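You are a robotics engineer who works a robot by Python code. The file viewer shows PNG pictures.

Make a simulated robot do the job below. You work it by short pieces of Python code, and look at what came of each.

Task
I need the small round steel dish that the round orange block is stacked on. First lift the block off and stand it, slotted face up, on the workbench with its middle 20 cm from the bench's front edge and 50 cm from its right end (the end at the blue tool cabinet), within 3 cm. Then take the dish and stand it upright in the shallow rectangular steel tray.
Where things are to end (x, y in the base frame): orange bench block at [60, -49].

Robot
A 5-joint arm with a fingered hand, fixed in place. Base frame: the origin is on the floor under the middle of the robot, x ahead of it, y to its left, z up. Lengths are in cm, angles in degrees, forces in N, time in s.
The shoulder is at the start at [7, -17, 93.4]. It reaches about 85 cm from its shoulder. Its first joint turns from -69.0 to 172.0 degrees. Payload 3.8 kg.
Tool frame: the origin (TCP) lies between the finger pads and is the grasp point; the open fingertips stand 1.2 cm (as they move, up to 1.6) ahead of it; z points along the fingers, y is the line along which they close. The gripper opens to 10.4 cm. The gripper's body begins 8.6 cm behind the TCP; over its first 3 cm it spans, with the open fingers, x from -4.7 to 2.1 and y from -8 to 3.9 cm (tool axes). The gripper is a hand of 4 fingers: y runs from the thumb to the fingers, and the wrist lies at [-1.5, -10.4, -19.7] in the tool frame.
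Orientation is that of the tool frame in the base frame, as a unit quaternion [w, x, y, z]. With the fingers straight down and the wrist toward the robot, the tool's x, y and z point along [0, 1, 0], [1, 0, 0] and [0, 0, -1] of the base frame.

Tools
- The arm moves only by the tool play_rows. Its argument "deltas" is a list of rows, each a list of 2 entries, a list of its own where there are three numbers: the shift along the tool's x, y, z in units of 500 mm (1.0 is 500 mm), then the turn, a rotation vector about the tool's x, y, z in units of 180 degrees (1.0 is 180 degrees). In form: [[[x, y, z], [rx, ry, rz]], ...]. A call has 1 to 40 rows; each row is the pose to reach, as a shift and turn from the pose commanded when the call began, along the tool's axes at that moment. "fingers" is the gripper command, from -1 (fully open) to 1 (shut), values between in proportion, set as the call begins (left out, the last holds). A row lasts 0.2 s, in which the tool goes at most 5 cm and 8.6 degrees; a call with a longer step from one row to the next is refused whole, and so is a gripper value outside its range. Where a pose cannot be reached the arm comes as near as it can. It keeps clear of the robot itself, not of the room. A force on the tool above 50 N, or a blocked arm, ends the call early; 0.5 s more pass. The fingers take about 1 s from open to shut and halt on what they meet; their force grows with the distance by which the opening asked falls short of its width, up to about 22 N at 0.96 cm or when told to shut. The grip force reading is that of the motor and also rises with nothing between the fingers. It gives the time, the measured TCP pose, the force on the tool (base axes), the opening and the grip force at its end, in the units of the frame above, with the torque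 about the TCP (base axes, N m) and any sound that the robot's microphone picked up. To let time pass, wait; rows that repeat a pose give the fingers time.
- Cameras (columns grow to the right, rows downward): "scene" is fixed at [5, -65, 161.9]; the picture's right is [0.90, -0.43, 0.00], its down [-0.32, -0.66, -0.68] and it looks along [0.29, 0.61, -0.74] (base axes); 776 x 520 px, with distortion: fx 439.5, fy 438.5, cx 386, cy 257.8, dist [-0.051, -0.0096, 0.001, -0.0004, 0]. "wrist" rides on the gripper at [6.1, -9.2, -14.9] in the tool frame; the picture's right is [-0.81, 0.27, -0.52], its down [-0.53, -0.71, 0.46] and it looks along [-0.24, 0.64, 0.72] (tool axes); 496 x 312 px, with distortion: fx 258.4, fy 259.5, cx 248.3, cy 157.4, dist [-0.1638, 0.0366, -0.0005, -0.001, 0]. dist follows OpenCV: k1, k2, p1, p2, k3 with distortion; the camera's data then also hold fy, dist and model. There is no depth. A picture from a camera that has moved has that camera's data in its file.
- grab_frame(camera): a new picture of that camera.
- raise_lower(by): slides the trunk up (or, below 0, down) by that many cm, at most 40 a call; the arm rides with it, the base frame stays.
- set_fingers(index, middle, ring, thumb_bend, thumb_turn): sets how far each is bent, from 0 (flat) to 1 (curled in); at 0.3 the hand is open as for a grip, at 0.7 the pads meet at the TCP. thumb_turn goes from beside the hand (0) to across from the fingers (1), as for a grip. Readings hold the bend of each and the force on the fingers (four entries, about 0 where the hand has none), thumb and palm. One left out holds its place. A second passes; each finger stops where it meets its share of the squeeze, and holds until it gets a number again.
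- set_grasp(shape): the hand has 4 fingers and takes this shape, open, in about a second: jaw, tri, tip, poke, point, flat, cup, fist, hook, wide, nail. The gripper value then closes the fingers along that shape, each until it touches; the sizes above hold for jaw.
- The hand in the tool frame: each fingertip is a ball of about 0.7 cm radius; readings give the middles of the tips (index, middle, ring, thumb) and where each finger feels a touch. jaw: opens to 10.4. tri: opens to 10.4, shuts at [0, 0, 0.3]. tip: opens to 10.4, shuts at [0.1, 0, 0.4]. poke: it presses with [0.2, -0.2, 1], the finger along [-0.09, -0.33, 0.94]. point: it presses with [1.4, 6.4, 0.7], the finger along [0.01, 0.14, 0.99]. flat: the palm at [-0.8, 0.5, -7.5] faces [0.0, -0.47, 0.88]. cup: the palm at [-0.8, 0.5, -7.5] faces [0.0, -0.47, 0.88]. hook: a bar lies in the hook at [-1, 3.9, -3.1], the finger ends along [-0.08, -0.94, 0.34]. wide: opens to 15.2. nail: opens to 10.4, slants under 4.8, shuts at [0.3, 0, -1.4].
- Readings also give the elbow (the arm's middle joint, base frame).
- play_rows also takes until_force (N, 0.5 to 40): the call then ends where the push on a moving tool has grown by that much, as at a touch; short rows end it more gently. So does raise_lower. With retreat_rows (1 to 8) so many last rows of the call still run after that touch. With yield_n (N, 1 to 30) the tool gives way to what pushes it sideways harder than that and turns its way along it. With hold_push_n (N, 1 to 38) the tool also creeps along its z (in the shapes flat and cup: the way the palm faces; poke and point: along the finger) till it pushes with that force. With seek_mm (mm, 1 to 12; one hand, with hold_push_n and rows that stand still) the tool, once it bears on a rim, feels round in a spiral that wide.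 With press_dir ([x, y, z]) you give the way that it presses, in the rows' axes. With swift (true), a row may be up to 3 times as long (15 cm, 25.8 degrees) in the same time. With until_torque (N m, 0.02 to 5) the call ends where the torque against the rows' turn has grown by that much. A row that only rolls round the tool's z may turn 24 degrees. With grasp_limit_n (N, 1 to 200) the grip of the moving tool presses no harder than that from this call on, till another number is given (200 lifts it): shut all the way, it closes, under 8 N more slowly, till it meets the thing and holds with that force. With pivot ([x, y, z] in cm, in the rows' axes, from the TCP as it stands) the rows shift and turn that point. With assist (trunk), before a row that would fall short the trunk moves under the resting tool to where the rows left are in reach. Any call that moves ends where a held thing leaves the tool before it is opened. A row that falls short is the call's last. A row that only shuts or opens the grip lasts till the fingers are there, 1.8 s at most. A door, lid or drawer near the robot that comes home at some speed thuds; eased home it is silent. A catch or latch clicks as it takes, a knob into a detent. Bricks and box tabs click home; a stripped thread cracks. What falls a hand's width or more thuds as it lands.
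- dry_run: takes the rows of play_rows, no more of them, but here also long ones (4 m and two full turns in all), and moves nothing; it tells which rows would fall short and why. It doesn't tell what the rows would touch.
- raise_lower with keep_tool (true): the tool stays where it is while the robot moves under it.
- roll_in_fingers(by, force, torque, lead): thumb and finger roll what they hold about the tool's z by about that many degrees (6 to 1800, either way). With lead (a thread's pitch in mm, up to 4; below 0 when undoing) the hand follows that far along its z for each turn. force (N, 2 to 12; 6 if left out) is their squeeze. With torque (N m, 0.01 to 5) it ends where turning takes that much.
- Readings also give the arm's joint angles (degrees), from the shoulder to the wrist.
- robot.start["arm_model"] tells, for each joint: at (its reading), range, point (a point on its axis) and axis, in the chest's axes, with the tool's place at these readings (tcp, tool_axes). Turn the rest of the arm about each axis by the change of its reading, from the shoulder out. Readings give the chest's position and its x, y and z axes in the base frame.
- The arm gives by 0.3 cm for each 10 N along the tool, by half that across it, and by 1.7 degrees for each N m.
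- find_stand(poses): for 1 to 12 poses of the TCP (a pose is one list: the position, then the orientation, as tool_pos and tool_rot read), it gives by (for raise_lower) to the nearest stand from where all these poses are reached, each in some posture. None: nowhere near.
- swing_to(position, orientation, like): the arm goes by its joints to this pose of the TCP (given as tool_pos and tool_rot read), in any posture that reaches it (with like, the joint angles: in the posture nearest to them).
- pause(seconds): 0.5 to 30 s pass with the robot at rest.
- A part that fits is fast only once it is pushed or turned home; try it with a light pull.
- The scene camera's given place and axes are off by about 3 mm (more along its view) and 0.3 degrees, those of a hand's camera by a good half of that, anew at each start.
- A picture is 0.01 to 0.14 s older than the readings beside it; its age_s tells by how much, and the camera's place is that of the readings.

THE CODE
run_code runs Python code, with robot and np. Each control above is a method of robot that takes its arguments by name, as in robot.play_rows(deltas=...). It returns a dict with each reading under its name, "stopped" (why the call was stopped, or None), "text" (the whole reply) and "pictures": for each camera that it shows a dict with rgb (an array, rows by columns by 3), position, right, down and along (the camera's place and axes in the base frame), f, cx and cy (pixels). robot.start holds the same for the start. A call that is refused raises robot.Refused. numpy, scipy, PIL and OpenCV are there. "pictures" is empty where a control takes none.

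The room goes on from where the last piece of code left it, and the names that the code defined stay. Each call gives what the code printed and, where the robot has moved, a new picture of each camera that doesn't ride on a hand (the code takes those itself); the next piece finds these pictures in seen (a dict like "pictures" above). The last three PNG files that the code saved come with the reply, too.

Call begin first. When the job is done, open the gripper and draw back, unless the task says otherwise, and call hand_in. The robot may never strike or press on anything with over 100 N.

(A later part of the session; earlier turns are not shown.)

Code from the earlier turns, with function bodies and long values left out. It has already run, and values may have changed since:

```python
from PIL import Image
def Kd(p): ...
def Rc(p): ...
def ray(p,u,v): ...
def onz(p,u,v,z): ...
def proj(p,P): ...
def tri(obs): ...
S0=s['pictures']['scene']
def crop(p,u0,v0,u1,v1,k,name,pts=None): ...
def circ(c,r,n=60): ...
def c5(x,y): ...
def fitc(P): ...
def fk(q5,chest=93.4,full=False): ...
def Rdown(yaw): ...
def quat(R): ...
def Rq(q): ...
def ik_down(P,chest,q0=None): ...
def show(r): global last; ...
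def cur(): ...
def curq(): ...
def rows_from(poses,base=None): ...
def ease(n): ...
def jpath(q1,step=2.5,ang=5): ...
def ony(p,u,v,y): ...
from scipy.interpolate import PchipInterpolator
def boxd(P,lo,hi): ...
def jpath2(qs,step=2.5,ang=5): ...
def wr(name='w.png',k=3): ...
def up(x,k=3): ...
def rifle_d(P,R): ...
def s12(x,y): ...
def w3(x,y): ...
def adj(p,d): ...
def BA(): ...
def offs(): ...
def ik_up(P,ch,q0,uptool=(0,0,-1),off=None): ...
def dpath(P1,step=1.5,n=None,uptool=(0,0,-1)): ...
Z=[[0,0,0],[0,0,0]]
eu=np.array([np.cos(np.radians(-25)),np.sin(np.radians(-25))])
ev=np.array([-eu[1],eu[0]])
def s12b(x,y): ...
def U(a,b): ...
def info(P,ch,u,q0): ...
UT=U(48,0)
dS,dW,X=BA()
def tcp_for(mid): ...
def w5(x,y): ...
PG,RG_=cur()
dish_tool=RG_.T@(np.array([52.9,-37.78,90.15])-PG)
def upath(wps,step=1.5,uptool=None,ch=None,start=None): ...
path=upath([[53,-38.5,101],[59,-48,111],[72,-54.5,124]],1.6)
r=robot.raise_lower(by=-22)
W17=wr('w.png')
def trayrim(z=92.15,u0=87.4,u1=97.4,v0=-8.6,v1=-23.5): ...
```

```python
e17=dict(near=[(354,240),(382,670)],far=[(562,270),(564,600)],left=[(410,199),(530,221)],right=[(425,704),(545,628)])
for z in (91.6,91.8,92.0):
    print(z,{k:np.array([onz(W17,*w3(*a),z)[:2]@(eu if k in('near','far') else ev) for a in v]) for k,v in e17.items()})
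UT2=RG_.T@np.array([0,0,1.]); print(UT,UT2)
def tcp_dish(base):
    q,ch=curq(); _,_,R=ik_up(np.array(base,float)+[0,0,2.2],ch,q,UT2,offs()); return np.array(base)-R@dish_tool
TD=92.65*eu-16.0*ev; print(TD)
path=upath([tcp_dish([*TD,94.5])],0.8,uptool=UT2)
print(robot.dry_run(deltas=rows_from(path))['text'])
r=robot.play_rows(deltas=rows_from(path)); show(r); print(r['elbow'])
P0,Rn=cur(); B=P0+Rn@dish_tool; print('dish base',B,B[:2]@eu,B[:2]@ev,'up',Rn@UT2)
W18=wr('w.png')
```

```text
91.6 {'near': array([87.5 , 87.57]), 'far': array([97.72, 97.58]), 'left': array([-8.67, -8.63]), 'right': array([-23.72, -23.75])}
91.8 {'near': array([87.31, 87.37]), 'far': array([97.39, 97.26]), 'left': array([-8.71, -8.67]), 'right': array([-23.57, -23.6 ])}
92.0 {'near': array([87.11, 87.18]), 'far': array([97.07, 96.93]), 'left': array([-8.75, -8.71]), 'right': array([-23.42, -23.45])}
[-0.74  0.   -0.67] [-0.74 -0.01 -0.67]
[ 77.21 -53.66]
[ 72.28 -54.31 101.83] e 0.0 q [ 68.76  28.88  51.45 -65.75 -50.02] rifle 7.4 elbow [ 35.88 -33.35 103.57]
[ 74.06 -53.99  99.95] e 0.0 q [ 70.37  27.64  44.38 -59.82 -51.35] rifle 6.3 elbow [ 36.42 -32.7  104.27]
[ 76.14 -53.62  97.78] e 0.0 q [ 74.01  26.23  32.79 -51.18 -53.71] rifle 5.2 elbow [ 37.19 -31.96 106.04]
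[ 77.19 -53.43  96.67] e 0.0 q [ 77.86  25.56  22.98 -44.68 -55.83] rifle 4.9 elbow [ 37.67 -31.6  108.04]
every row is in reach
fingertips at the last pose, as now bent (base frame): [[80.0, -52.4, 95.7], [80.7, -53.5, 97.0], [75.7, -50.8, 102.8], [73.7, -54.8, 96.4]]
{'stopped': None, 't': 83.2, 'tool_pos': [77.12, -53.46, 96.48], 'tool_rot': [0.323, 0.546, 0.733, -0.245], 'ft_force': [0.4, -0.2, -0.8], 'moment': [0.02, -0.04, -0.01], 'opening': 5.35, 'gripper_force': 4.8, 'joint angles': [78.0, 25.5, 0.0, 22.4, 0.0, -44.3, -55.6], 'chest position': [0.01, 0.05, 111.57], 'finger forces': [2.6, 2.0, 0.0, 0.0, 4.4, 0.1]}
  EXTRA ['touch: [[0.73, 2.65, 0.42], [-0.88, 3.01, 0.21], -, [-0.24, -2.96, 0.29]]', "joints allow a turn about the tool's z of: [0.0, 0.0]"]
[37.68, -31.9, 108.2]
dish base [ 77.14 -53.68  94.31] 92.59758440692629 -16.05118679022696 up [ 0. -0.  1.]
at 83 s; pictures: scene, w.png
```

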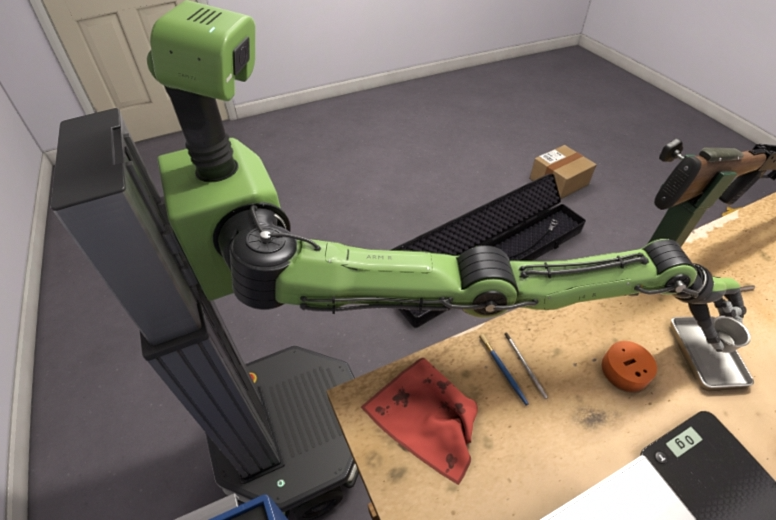

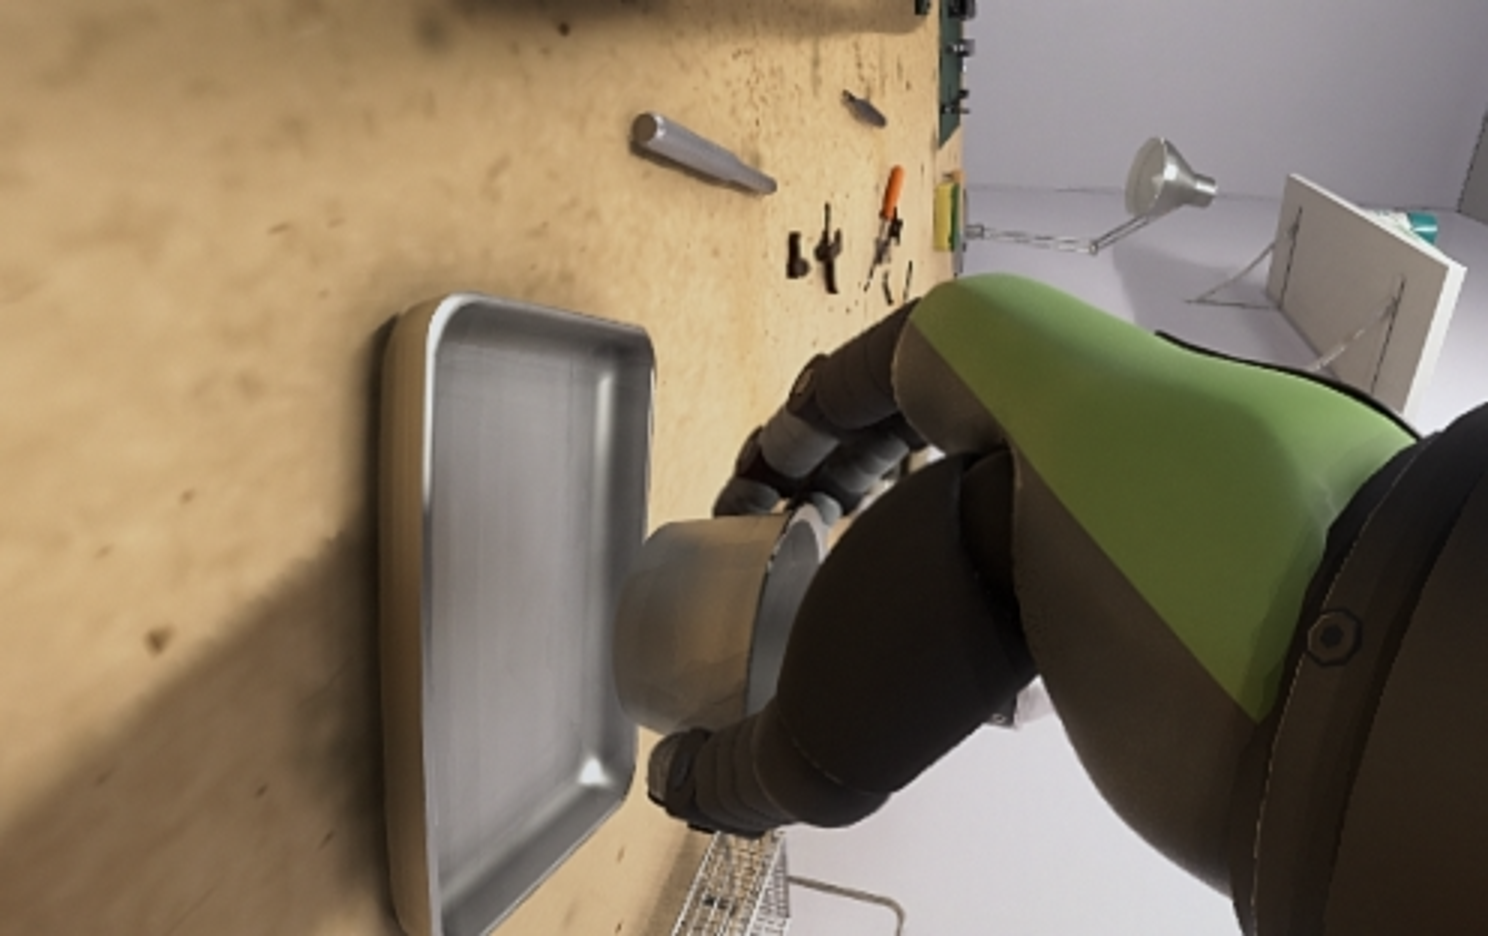

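```python
r=robot.play_rows(deltas=rows_from(dpath(tcp_dish([*TD,91.2]),0.5,uptool=UT2)),until_force=2.5); show(r)
P0,Rn=cur(); B=P0+Rn@dish_tool; print('dish base',B,B[:2]@eu,B[:2]@ev,'up',Rn@UT2)
W19=wr('w0.png')
if r['stopped'] is None:
    r=robot.play_rows(deltas=rows_from(dpath(tcp_dish([*TD,89.7]),n=16,uptool=UT2)),until_force=1.8); show(r)
    r=robot.pause(seconds=0.8); show(r)
    P0,Rn=cur(); B=P0+Rn@dish_tool; print('dish base',B,B[:2]@eu,B[:2]@ev,'up',Rn@UT2)
    W20=wr('w.png')
```

```text
n 8 err 0.0 yaw 16.5 q [ 76.26  25.27  19.54 -39.77 -54.95]
{'stopped': None, 't': 85.2, 'tool_pos': [77.23, -53.54, 93.52], 'tool_rot': [0.324, 0.546, 0.733, -0.245], 'ft_force': [-0.2, -1.0, -0.7], 'moment': [0.02, -0.01, 0.01], 'opening': 5.35, 'gripper_force': 5.2, 'joint angles': [77.1, 25.3, 0.0, 18.1, 0.0, -39.1, -55.2], 'chest position': [0.01, 0.06, 111.57], 'finger forces': [2.6, 1.9, 0.0, 0.0, 4.5, 0.0]}
  EXTRA ['touch: [[0.7, 2.58, 0.43], [-0.89, 2.98, 0.22], -, [-0.2, -3.05, 0.18]]', "joints allow a turn about the tool's z of: [0.0, 0.0]"]
dish base [ 77.25 -53.76  91.35] 92.73506738908745 -16.07795187111792 up [-0. -0.  1.]
n 16 err 0.0 yaw 16.6 q [ 75.93  25.13  17.11 -37.05 -54.8 ]
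{'stopped': "stopped in row 11: the force on the tool changed by as much as was asked; the commanded pose now lies on the row's line, as far along as the tool got", 't': 87.9, 'tool_pos': [77.27, -53.38, 92.65], 'tool_rot': [0.326, 0.544, 0.733, -0.246], 'ft_force': [-0.5, 0.3, 0.0], 'moment': [0.0, 0.0, -0.03], 'opening': 5.3, 'gripper_force': 5.0, 'joint angles': [76.0, 25.2, 0.0, 18.3, 0.0, -38.3, -55.1], 'chest position': [-0.01, 0.07, 111.57], 'finger forces': [2.5, 2.0, 0.0, 0.1, 4.3, 0.0]}
  EXTRA ['touch: [[0.7, 2.65, 0.37], [-0.83, 2.93, 0.13], -, [-0.12, -3.02, 0.27]]', "joints allow a turn about the tool's z of: [0.0, 0.0]", "stopped in row 11: the force on the tool changed by as much as was asked; the commanded pose now lies on the row's line, as far along as the tool got"]
{'stopped': None, 't': 88.7, 'tool_pos': [77.28, -53.4, 92.66], 'tool_rot': [0.326, 0.544, 0.733, -0.246], 'ft_force': [-0.2, 0.7, 0.2], 'moment': [-0.01, -0.02, 0.03], 'opening': 5.3, 'gripper_force': 4.5, 'joint angles': [76.1, 25.2, 0.0, 18.3, 0.0, -38.2, -55.1], 'chest position': [0.0, 0.07, 111.57], 'finger forces': [2.4, 1.9, 0.0, 0.1, 4.3, 0.1]}
  EXTRA ['mean force: [-0.14, 0.12, -0.18]', 'touch: [[0.68, 2.67, 0.41], [-0.84, 2.98, 0.31], -, [-0.28, -2.97, 0.31]]']
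dish base [ 77.3  -53.63  90.49] 92.72808559284103 -15.938490847228971 up [-0.  0.  1.]
at 89 s; pictures: scene, w0.png, w.png
```

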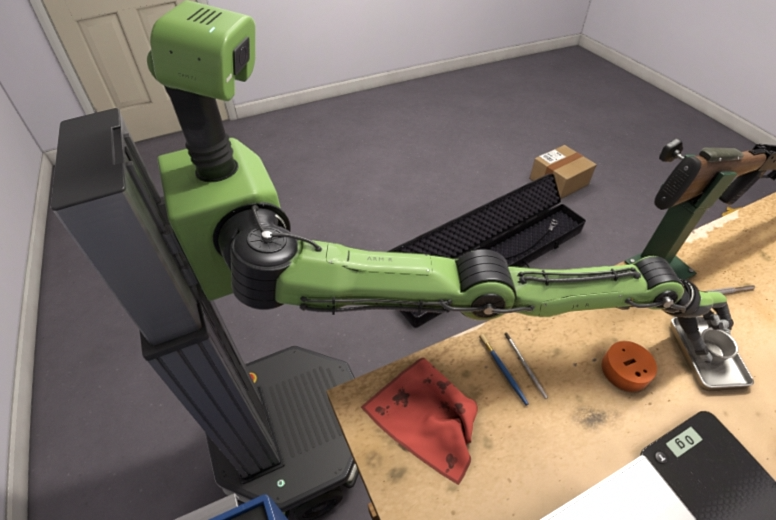

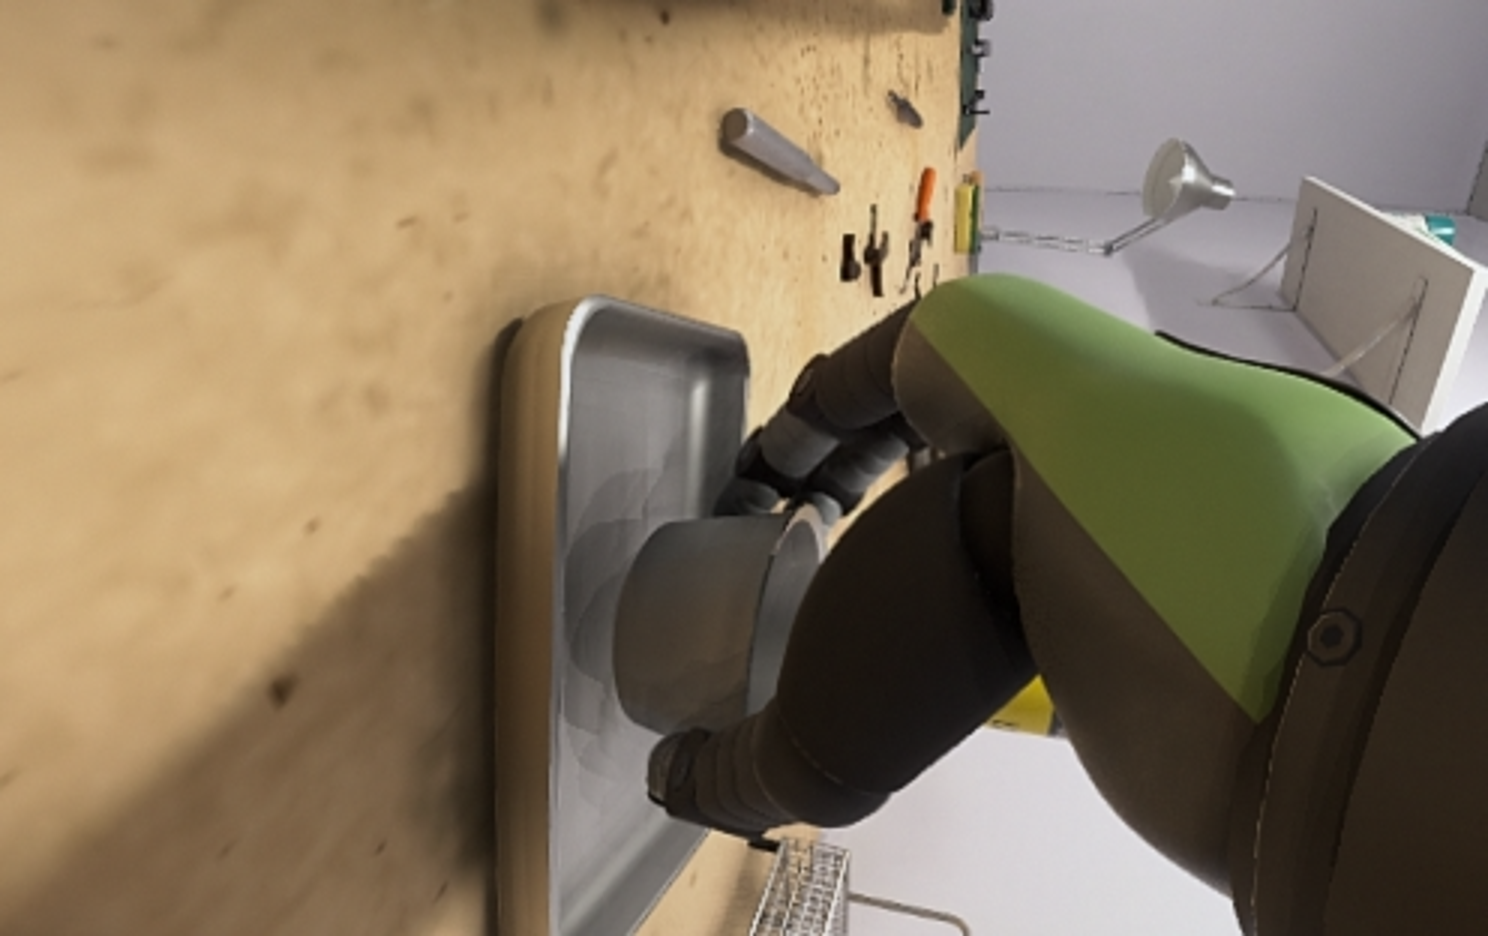

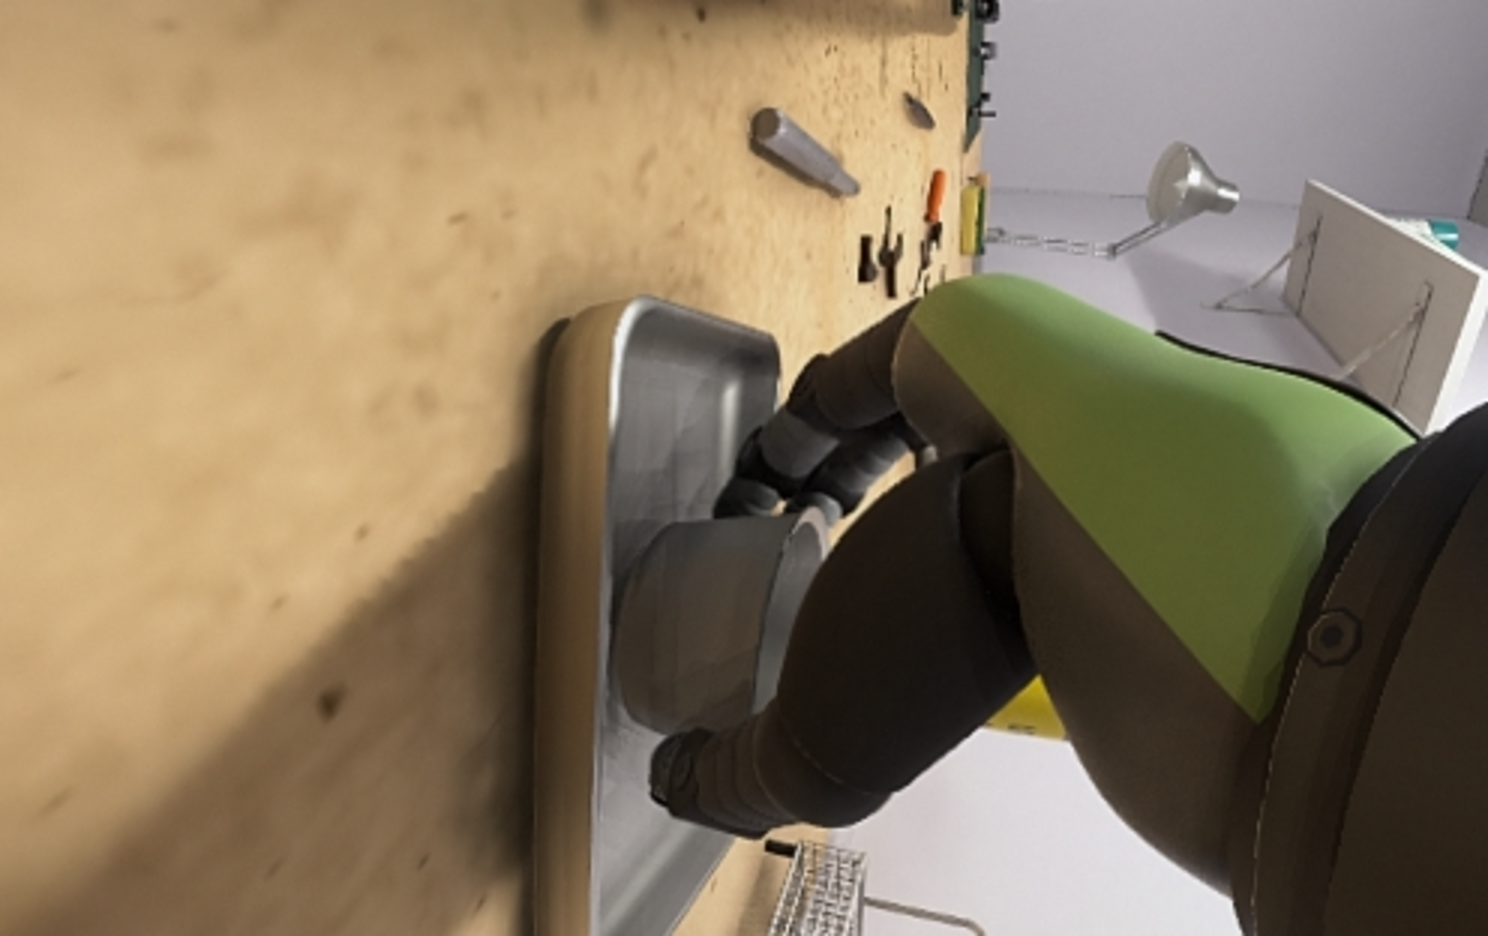

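```python
r=robot.play_rows(deltas=[Z]*5,fingers=-0.22); show(r)
r=robot.play_rows(deltas=[Z]*5,fingers=-0.5); show(r); print(r['fingertips'])
W21=wr('w.png')
```

```text
{'stopped': None, 't': 90.8, 'tool_pos': [77.27, -53.41, 92.65], 'tool_rot': [0.326, 0.544, 0.733, -0.246], 'ft_force': [0.4, -0.2, -0.3], 'moment': [0.01, -0.01, 0.03], 'opening': 6.39, 'gripper_force': 0.0, 'joint angles': [76.0, 25.2, 0.0, 18.3, 0.0, -38.3, -55.1], 'chest position': [0.0, 0.06, 111.57], 'finger forces': [0.0, 0.0, 0.1, 0.0, 0.1, 0.1]}
  EXTRA ['mean force: [0.02, -0.02, 0.05]', "joints allow a turn about the tool's z of: [0.0, 0.0]"]
{'stopped': None, 't': 92.2, 'tool_pos': [77.27, -53.41, 92.65], 'tool_rot': [0.326, 0.544, 0.733, -0.246], 'ft_force': [0.0, -0.2, -0.1], 'moment': [-0.03, -0.03, 0.0], 'opening': 7.87, 'gripper_force': 0.0, 'joint angles': [76.0, 25.2, 0.0, 18.3, 0.0, -38.3, -55.1], 'chest position': [0.0, 0.06, 111.57], 'finger forces': [0.1, 0.1, 0.0, 0.1, 0.1, 0.1]}
  EXTRA ['mean force: [-0.19, 0.46, 0.11]', "joints allow a turn about the tool's z of: [0.0, 0.0]"]
[[0.91, 4.5, 0.48], [-0.85, 4.66, 0.43], [-2.51, -0.72, -5.46], [-0.02, -4.64, 0.25]]
at 92 s; pictures: scene, w.png
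```

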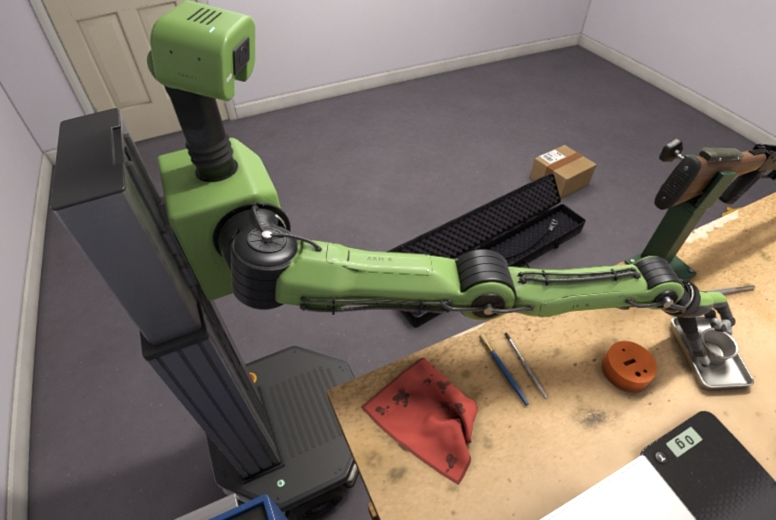

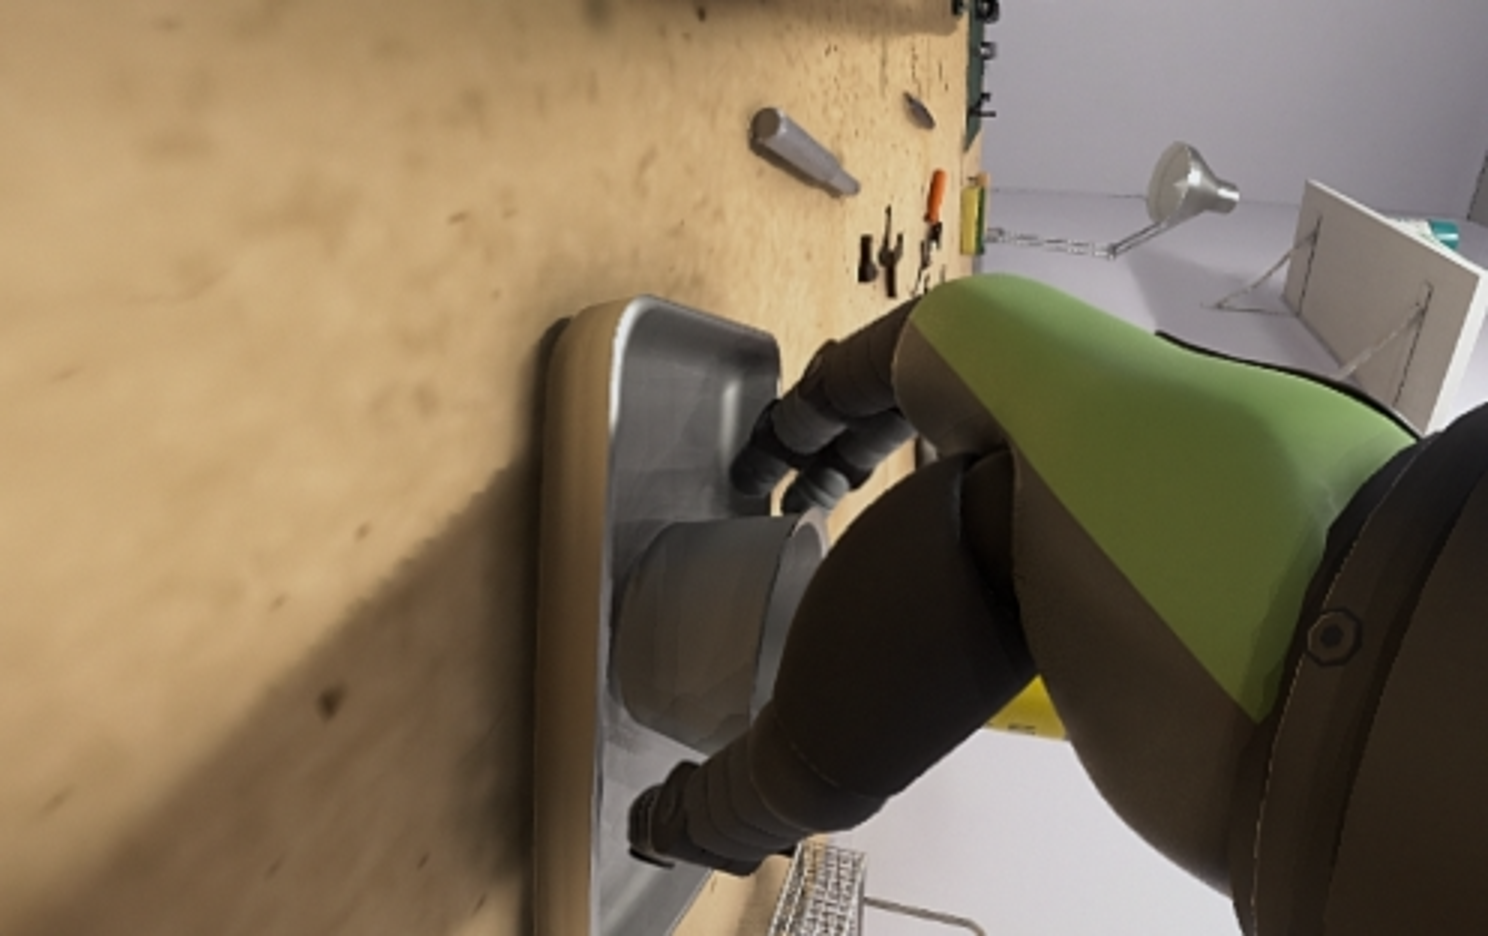

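```python
P0,_=cur()
r=robot.play_rows(deltas=rows_from(dpath(P0+[0,0,5],0.5,uptool=UT2)),until_force=3); show(r)
if r['stopped'] is None:
    r=robot.play_rows(deltas=rows_from(dpath([72,-54.5,102.5],1.0,uptool=UT2)),fingers=-1); show(r)
W22=wr('w.png')
```

```text
n 13 err 0.0 yaw 16.9 q [ 79.34  25.49  21.81 -44.97 -56.56]
{'stopped': None, 't': 95.2, 'tool_pos': [77.25, -53.45, 97.68], 'tool_rot': [0.326, 0.544, 0.733, -0.246], 'ft_force': [-0.1, 0.3, 0.5], 'moment': [-0.02, 0.0, -0.03], 'opening': 7.87, 'gripper_force': 0.1, 'joint angles': [78.4, 25.6, 0.0, 23.8, 0.0, -45.8, -56.2], 'chest position': [-0.01, 0.07, 111.57], 'finger forces': [0.0, 0.0, 0.1, 0.0, 0.1, 0.0]}
  EXTRA ["joints allow a turn about the tool's z of: [0.0, 0.0]"]
n 10 err 0.0 yaw 10.9 q [ 69.05  29.17  52.23 -66.83 -50.04]
{'stopped': None, 't': 97.6, 'tool_pos': [71.9, -54.61, 102.61], 'tool_rot': [0.311, 0.581, 0.705, -0.262], 'ft_force': [0.2, 0.4, -0.1], 'moment': [-0.05, 0.01, 0.0], 'opening': 9.7, 'gripper_force': 0.1, 'joint angles': [69.3, 29.1, 0.0, 51.8, 0.0, -66.8, -50.3], 'chest position': [-0.01, 0.06, 111.57], 'finger forces': [0.0, 0.0, 0.0, 0.0, 0.0, 0.0]}
  EXTRA ["joints allow a turn about the tool's z of: [0.0, 0.0]"]
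at 98 s; pictures: scene, w.png
```

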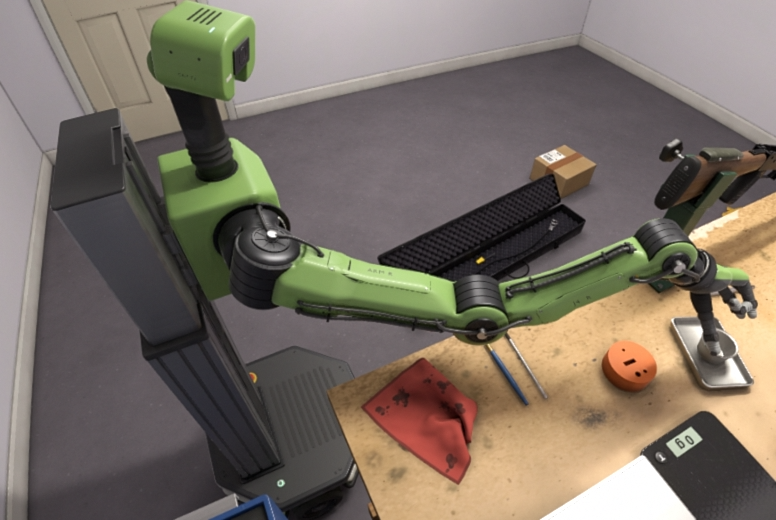

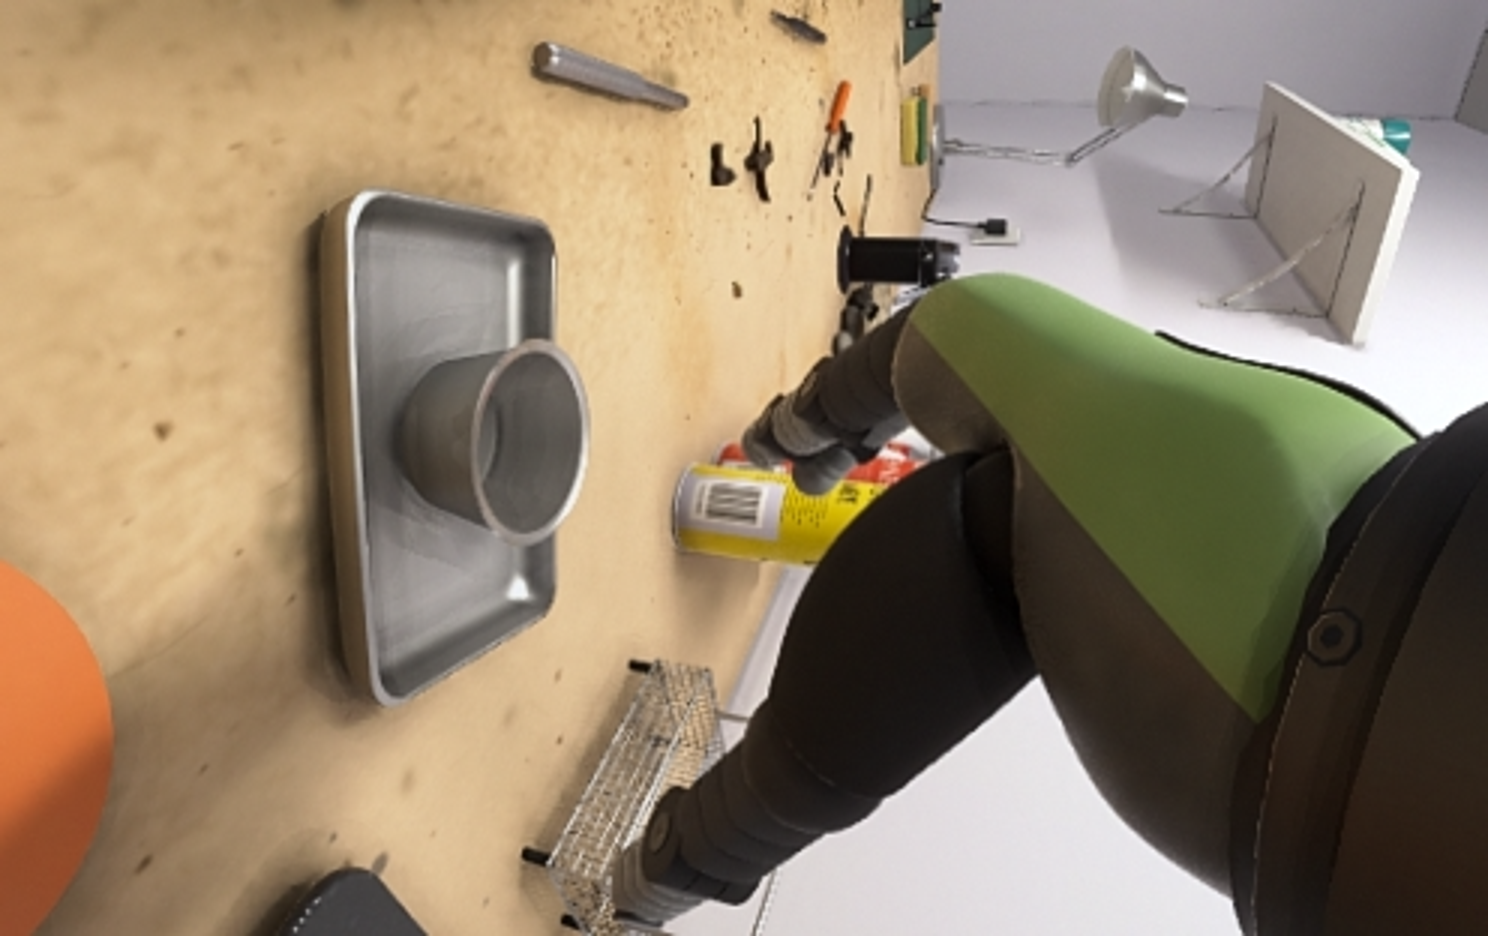

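```python
r=robot.raise_lower(by=24); show(r)
path=upath([[60,-48,120],[54,-40,114]],2.0,uptool=UT2)
assert min(rifle_d(*x) for x in path)>6
r=robot.play_rows(deltas=rows_from(path)); show(r)
SF=robot.grab_frame(camera='scene')['pictures']['scene']
a=np.vstack([S0['rgb'][130:520,330:776],SF['rgb'][130:520,330:776]])
Image.fromarray(np.hstack([S0['rgb'][130:520,330:776],SF['rgb'][130:520,330:776]])).resize((446*4,390*2),Image.BICUBIC).save('cmp.png')
crop(adj(SF,dS),585,300,776,410,6,'b.png',[((0,0,255),circ([60,-49,93.45],4.2))])
WF=wr('w.png')
```

```text
{'stopped': None, 't': 103.0, 'tool_pos': [71.92, -54.69, 126.42], 'tool_rot': [0.311, 0.58, 0.706, -0.262], 'ft_force': [-0.6, -0.5, 0.6], 'moment': [0.0, 0.03, 0.01], 'opening': 9.7, 'gripper_force': 0.1, 'joint angles': [69.6, 29.1, 0.0, 51.6, 0.0, -66.8, -50.4], 'chest position': [0.03, -0.05, 135.31], 'finger forces': [0.0, 0.0, 0.1, 0.1, 0.1, 0.1]}
[ 71.06 -54.4  126.07] e 0.0 q [ 66.97  29.51  56.11 -69.05 -48.71] rifle 11.9 elbow [ 35.45 -33.67 126.49]
[ 66.   -52.16 123.73] e 0.0 q [ 54.11  31.71  77.17 -79.98 -40.48] rifle 9.5 elbow [ 32.24 -34.8  120.79]
[ 60.46 -48.4  120.34] e 0.0 q [ 40.85  33.44  96.61 -88.91 -32.28] rifle 9.3 elbow [ 27.87 -35.66 115.83]
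[ 56.26 -43.79 116.71] e 0.0 q [ 29.5   33.07 111.25 -92.96 -27.63] rifle 12.8 elbow [ 23.69 -35.48 112.02]
[ 54. -40. 114.] e 0.0 q [ 21.99  31.17 119.6  -92.68 -27.22] rifle 14.5 elbow [ 20.73 -34.52 109.5 ]
{'stopped': None, 't': 107.0, 'tool_pos': [53.99, -39.88, 114.12], 'tool_rot': [0.312, 0.576, 0.709, -0.261], 'ft_force': [0.6, 0.2, 0.4], 'moment': [0.01, 0.0, 0.01], 'opening': 9.7, 'gripper_force': 0.1, 'joint angles': [22.2, 31.1, 0.0, 119.8, 0.0, -93.4, -27.4], 'chest position': [-0.01, -0.02, 135.31], 'finger forces': [0.0, 0.0, 0.0, 0.0, 0.0, 0.1]}
  EXTRA ["joints allow a turn about the tool's z of: [0.0, 0.0]"]
at 108 s; pictures: scene, cmp.png, b.png, w.png
```

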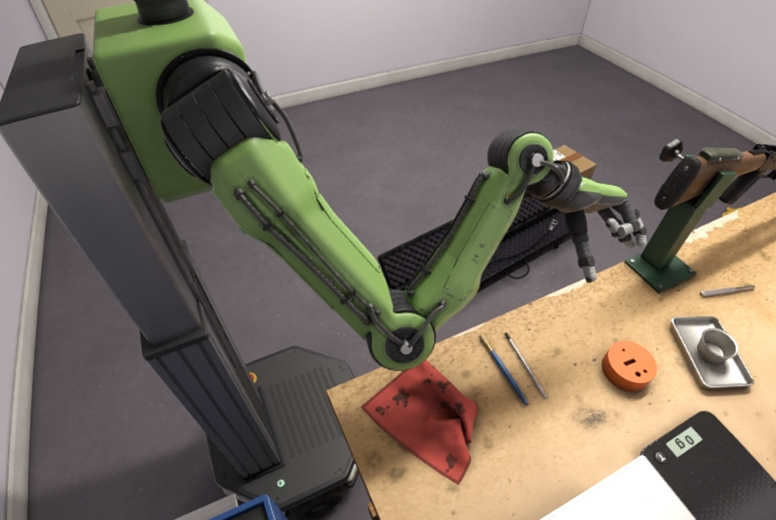

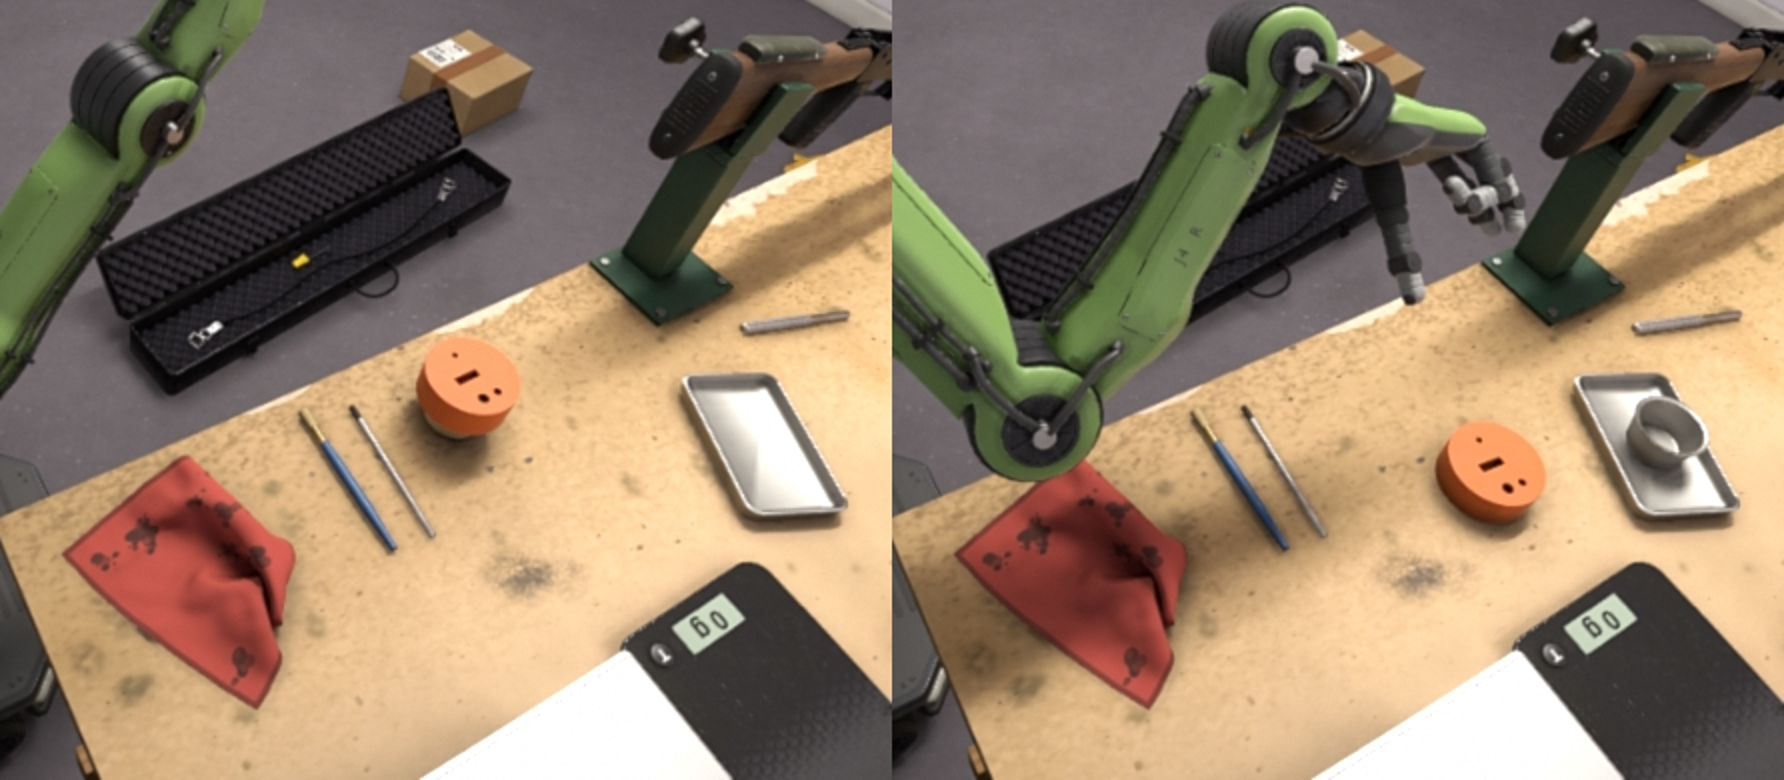

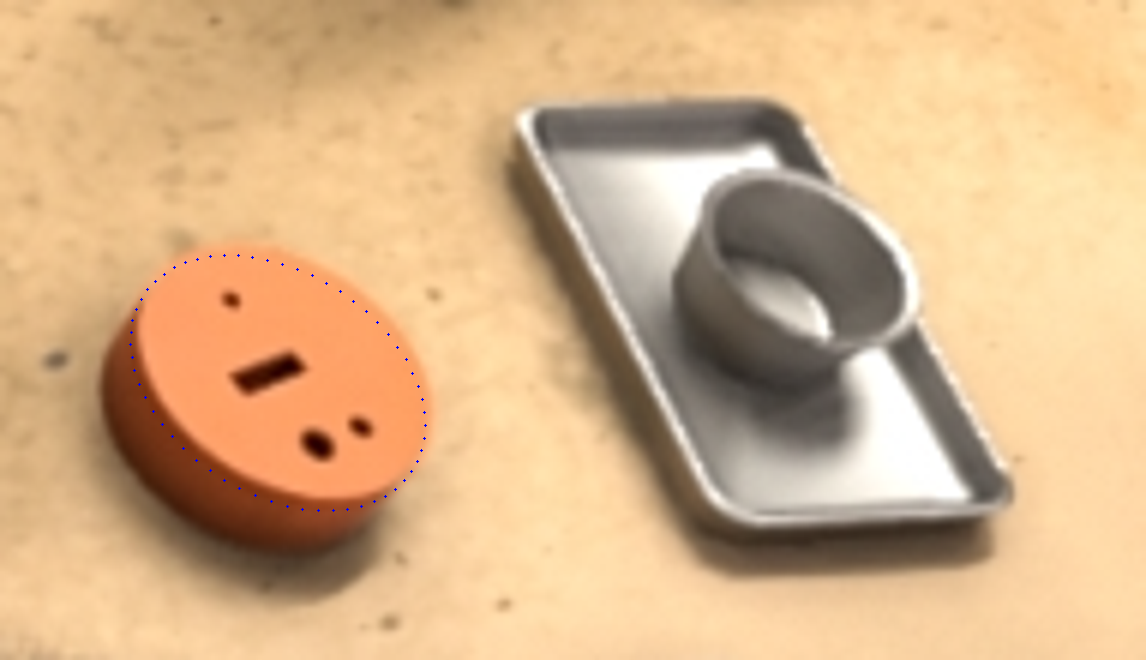

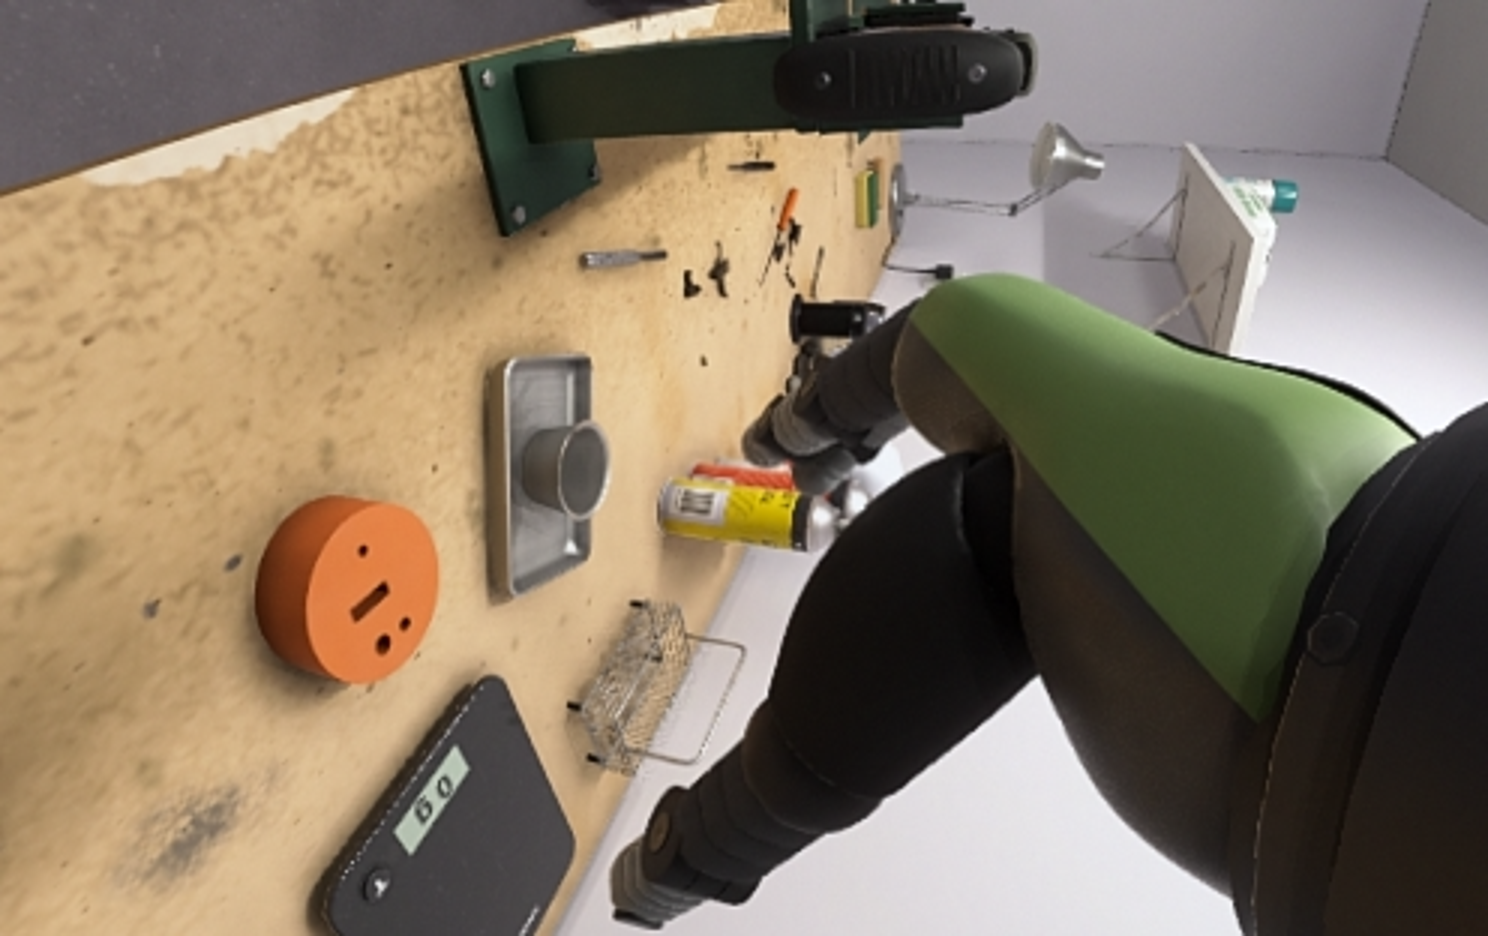

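Request:
hand_in()

```text
Handed in.
```

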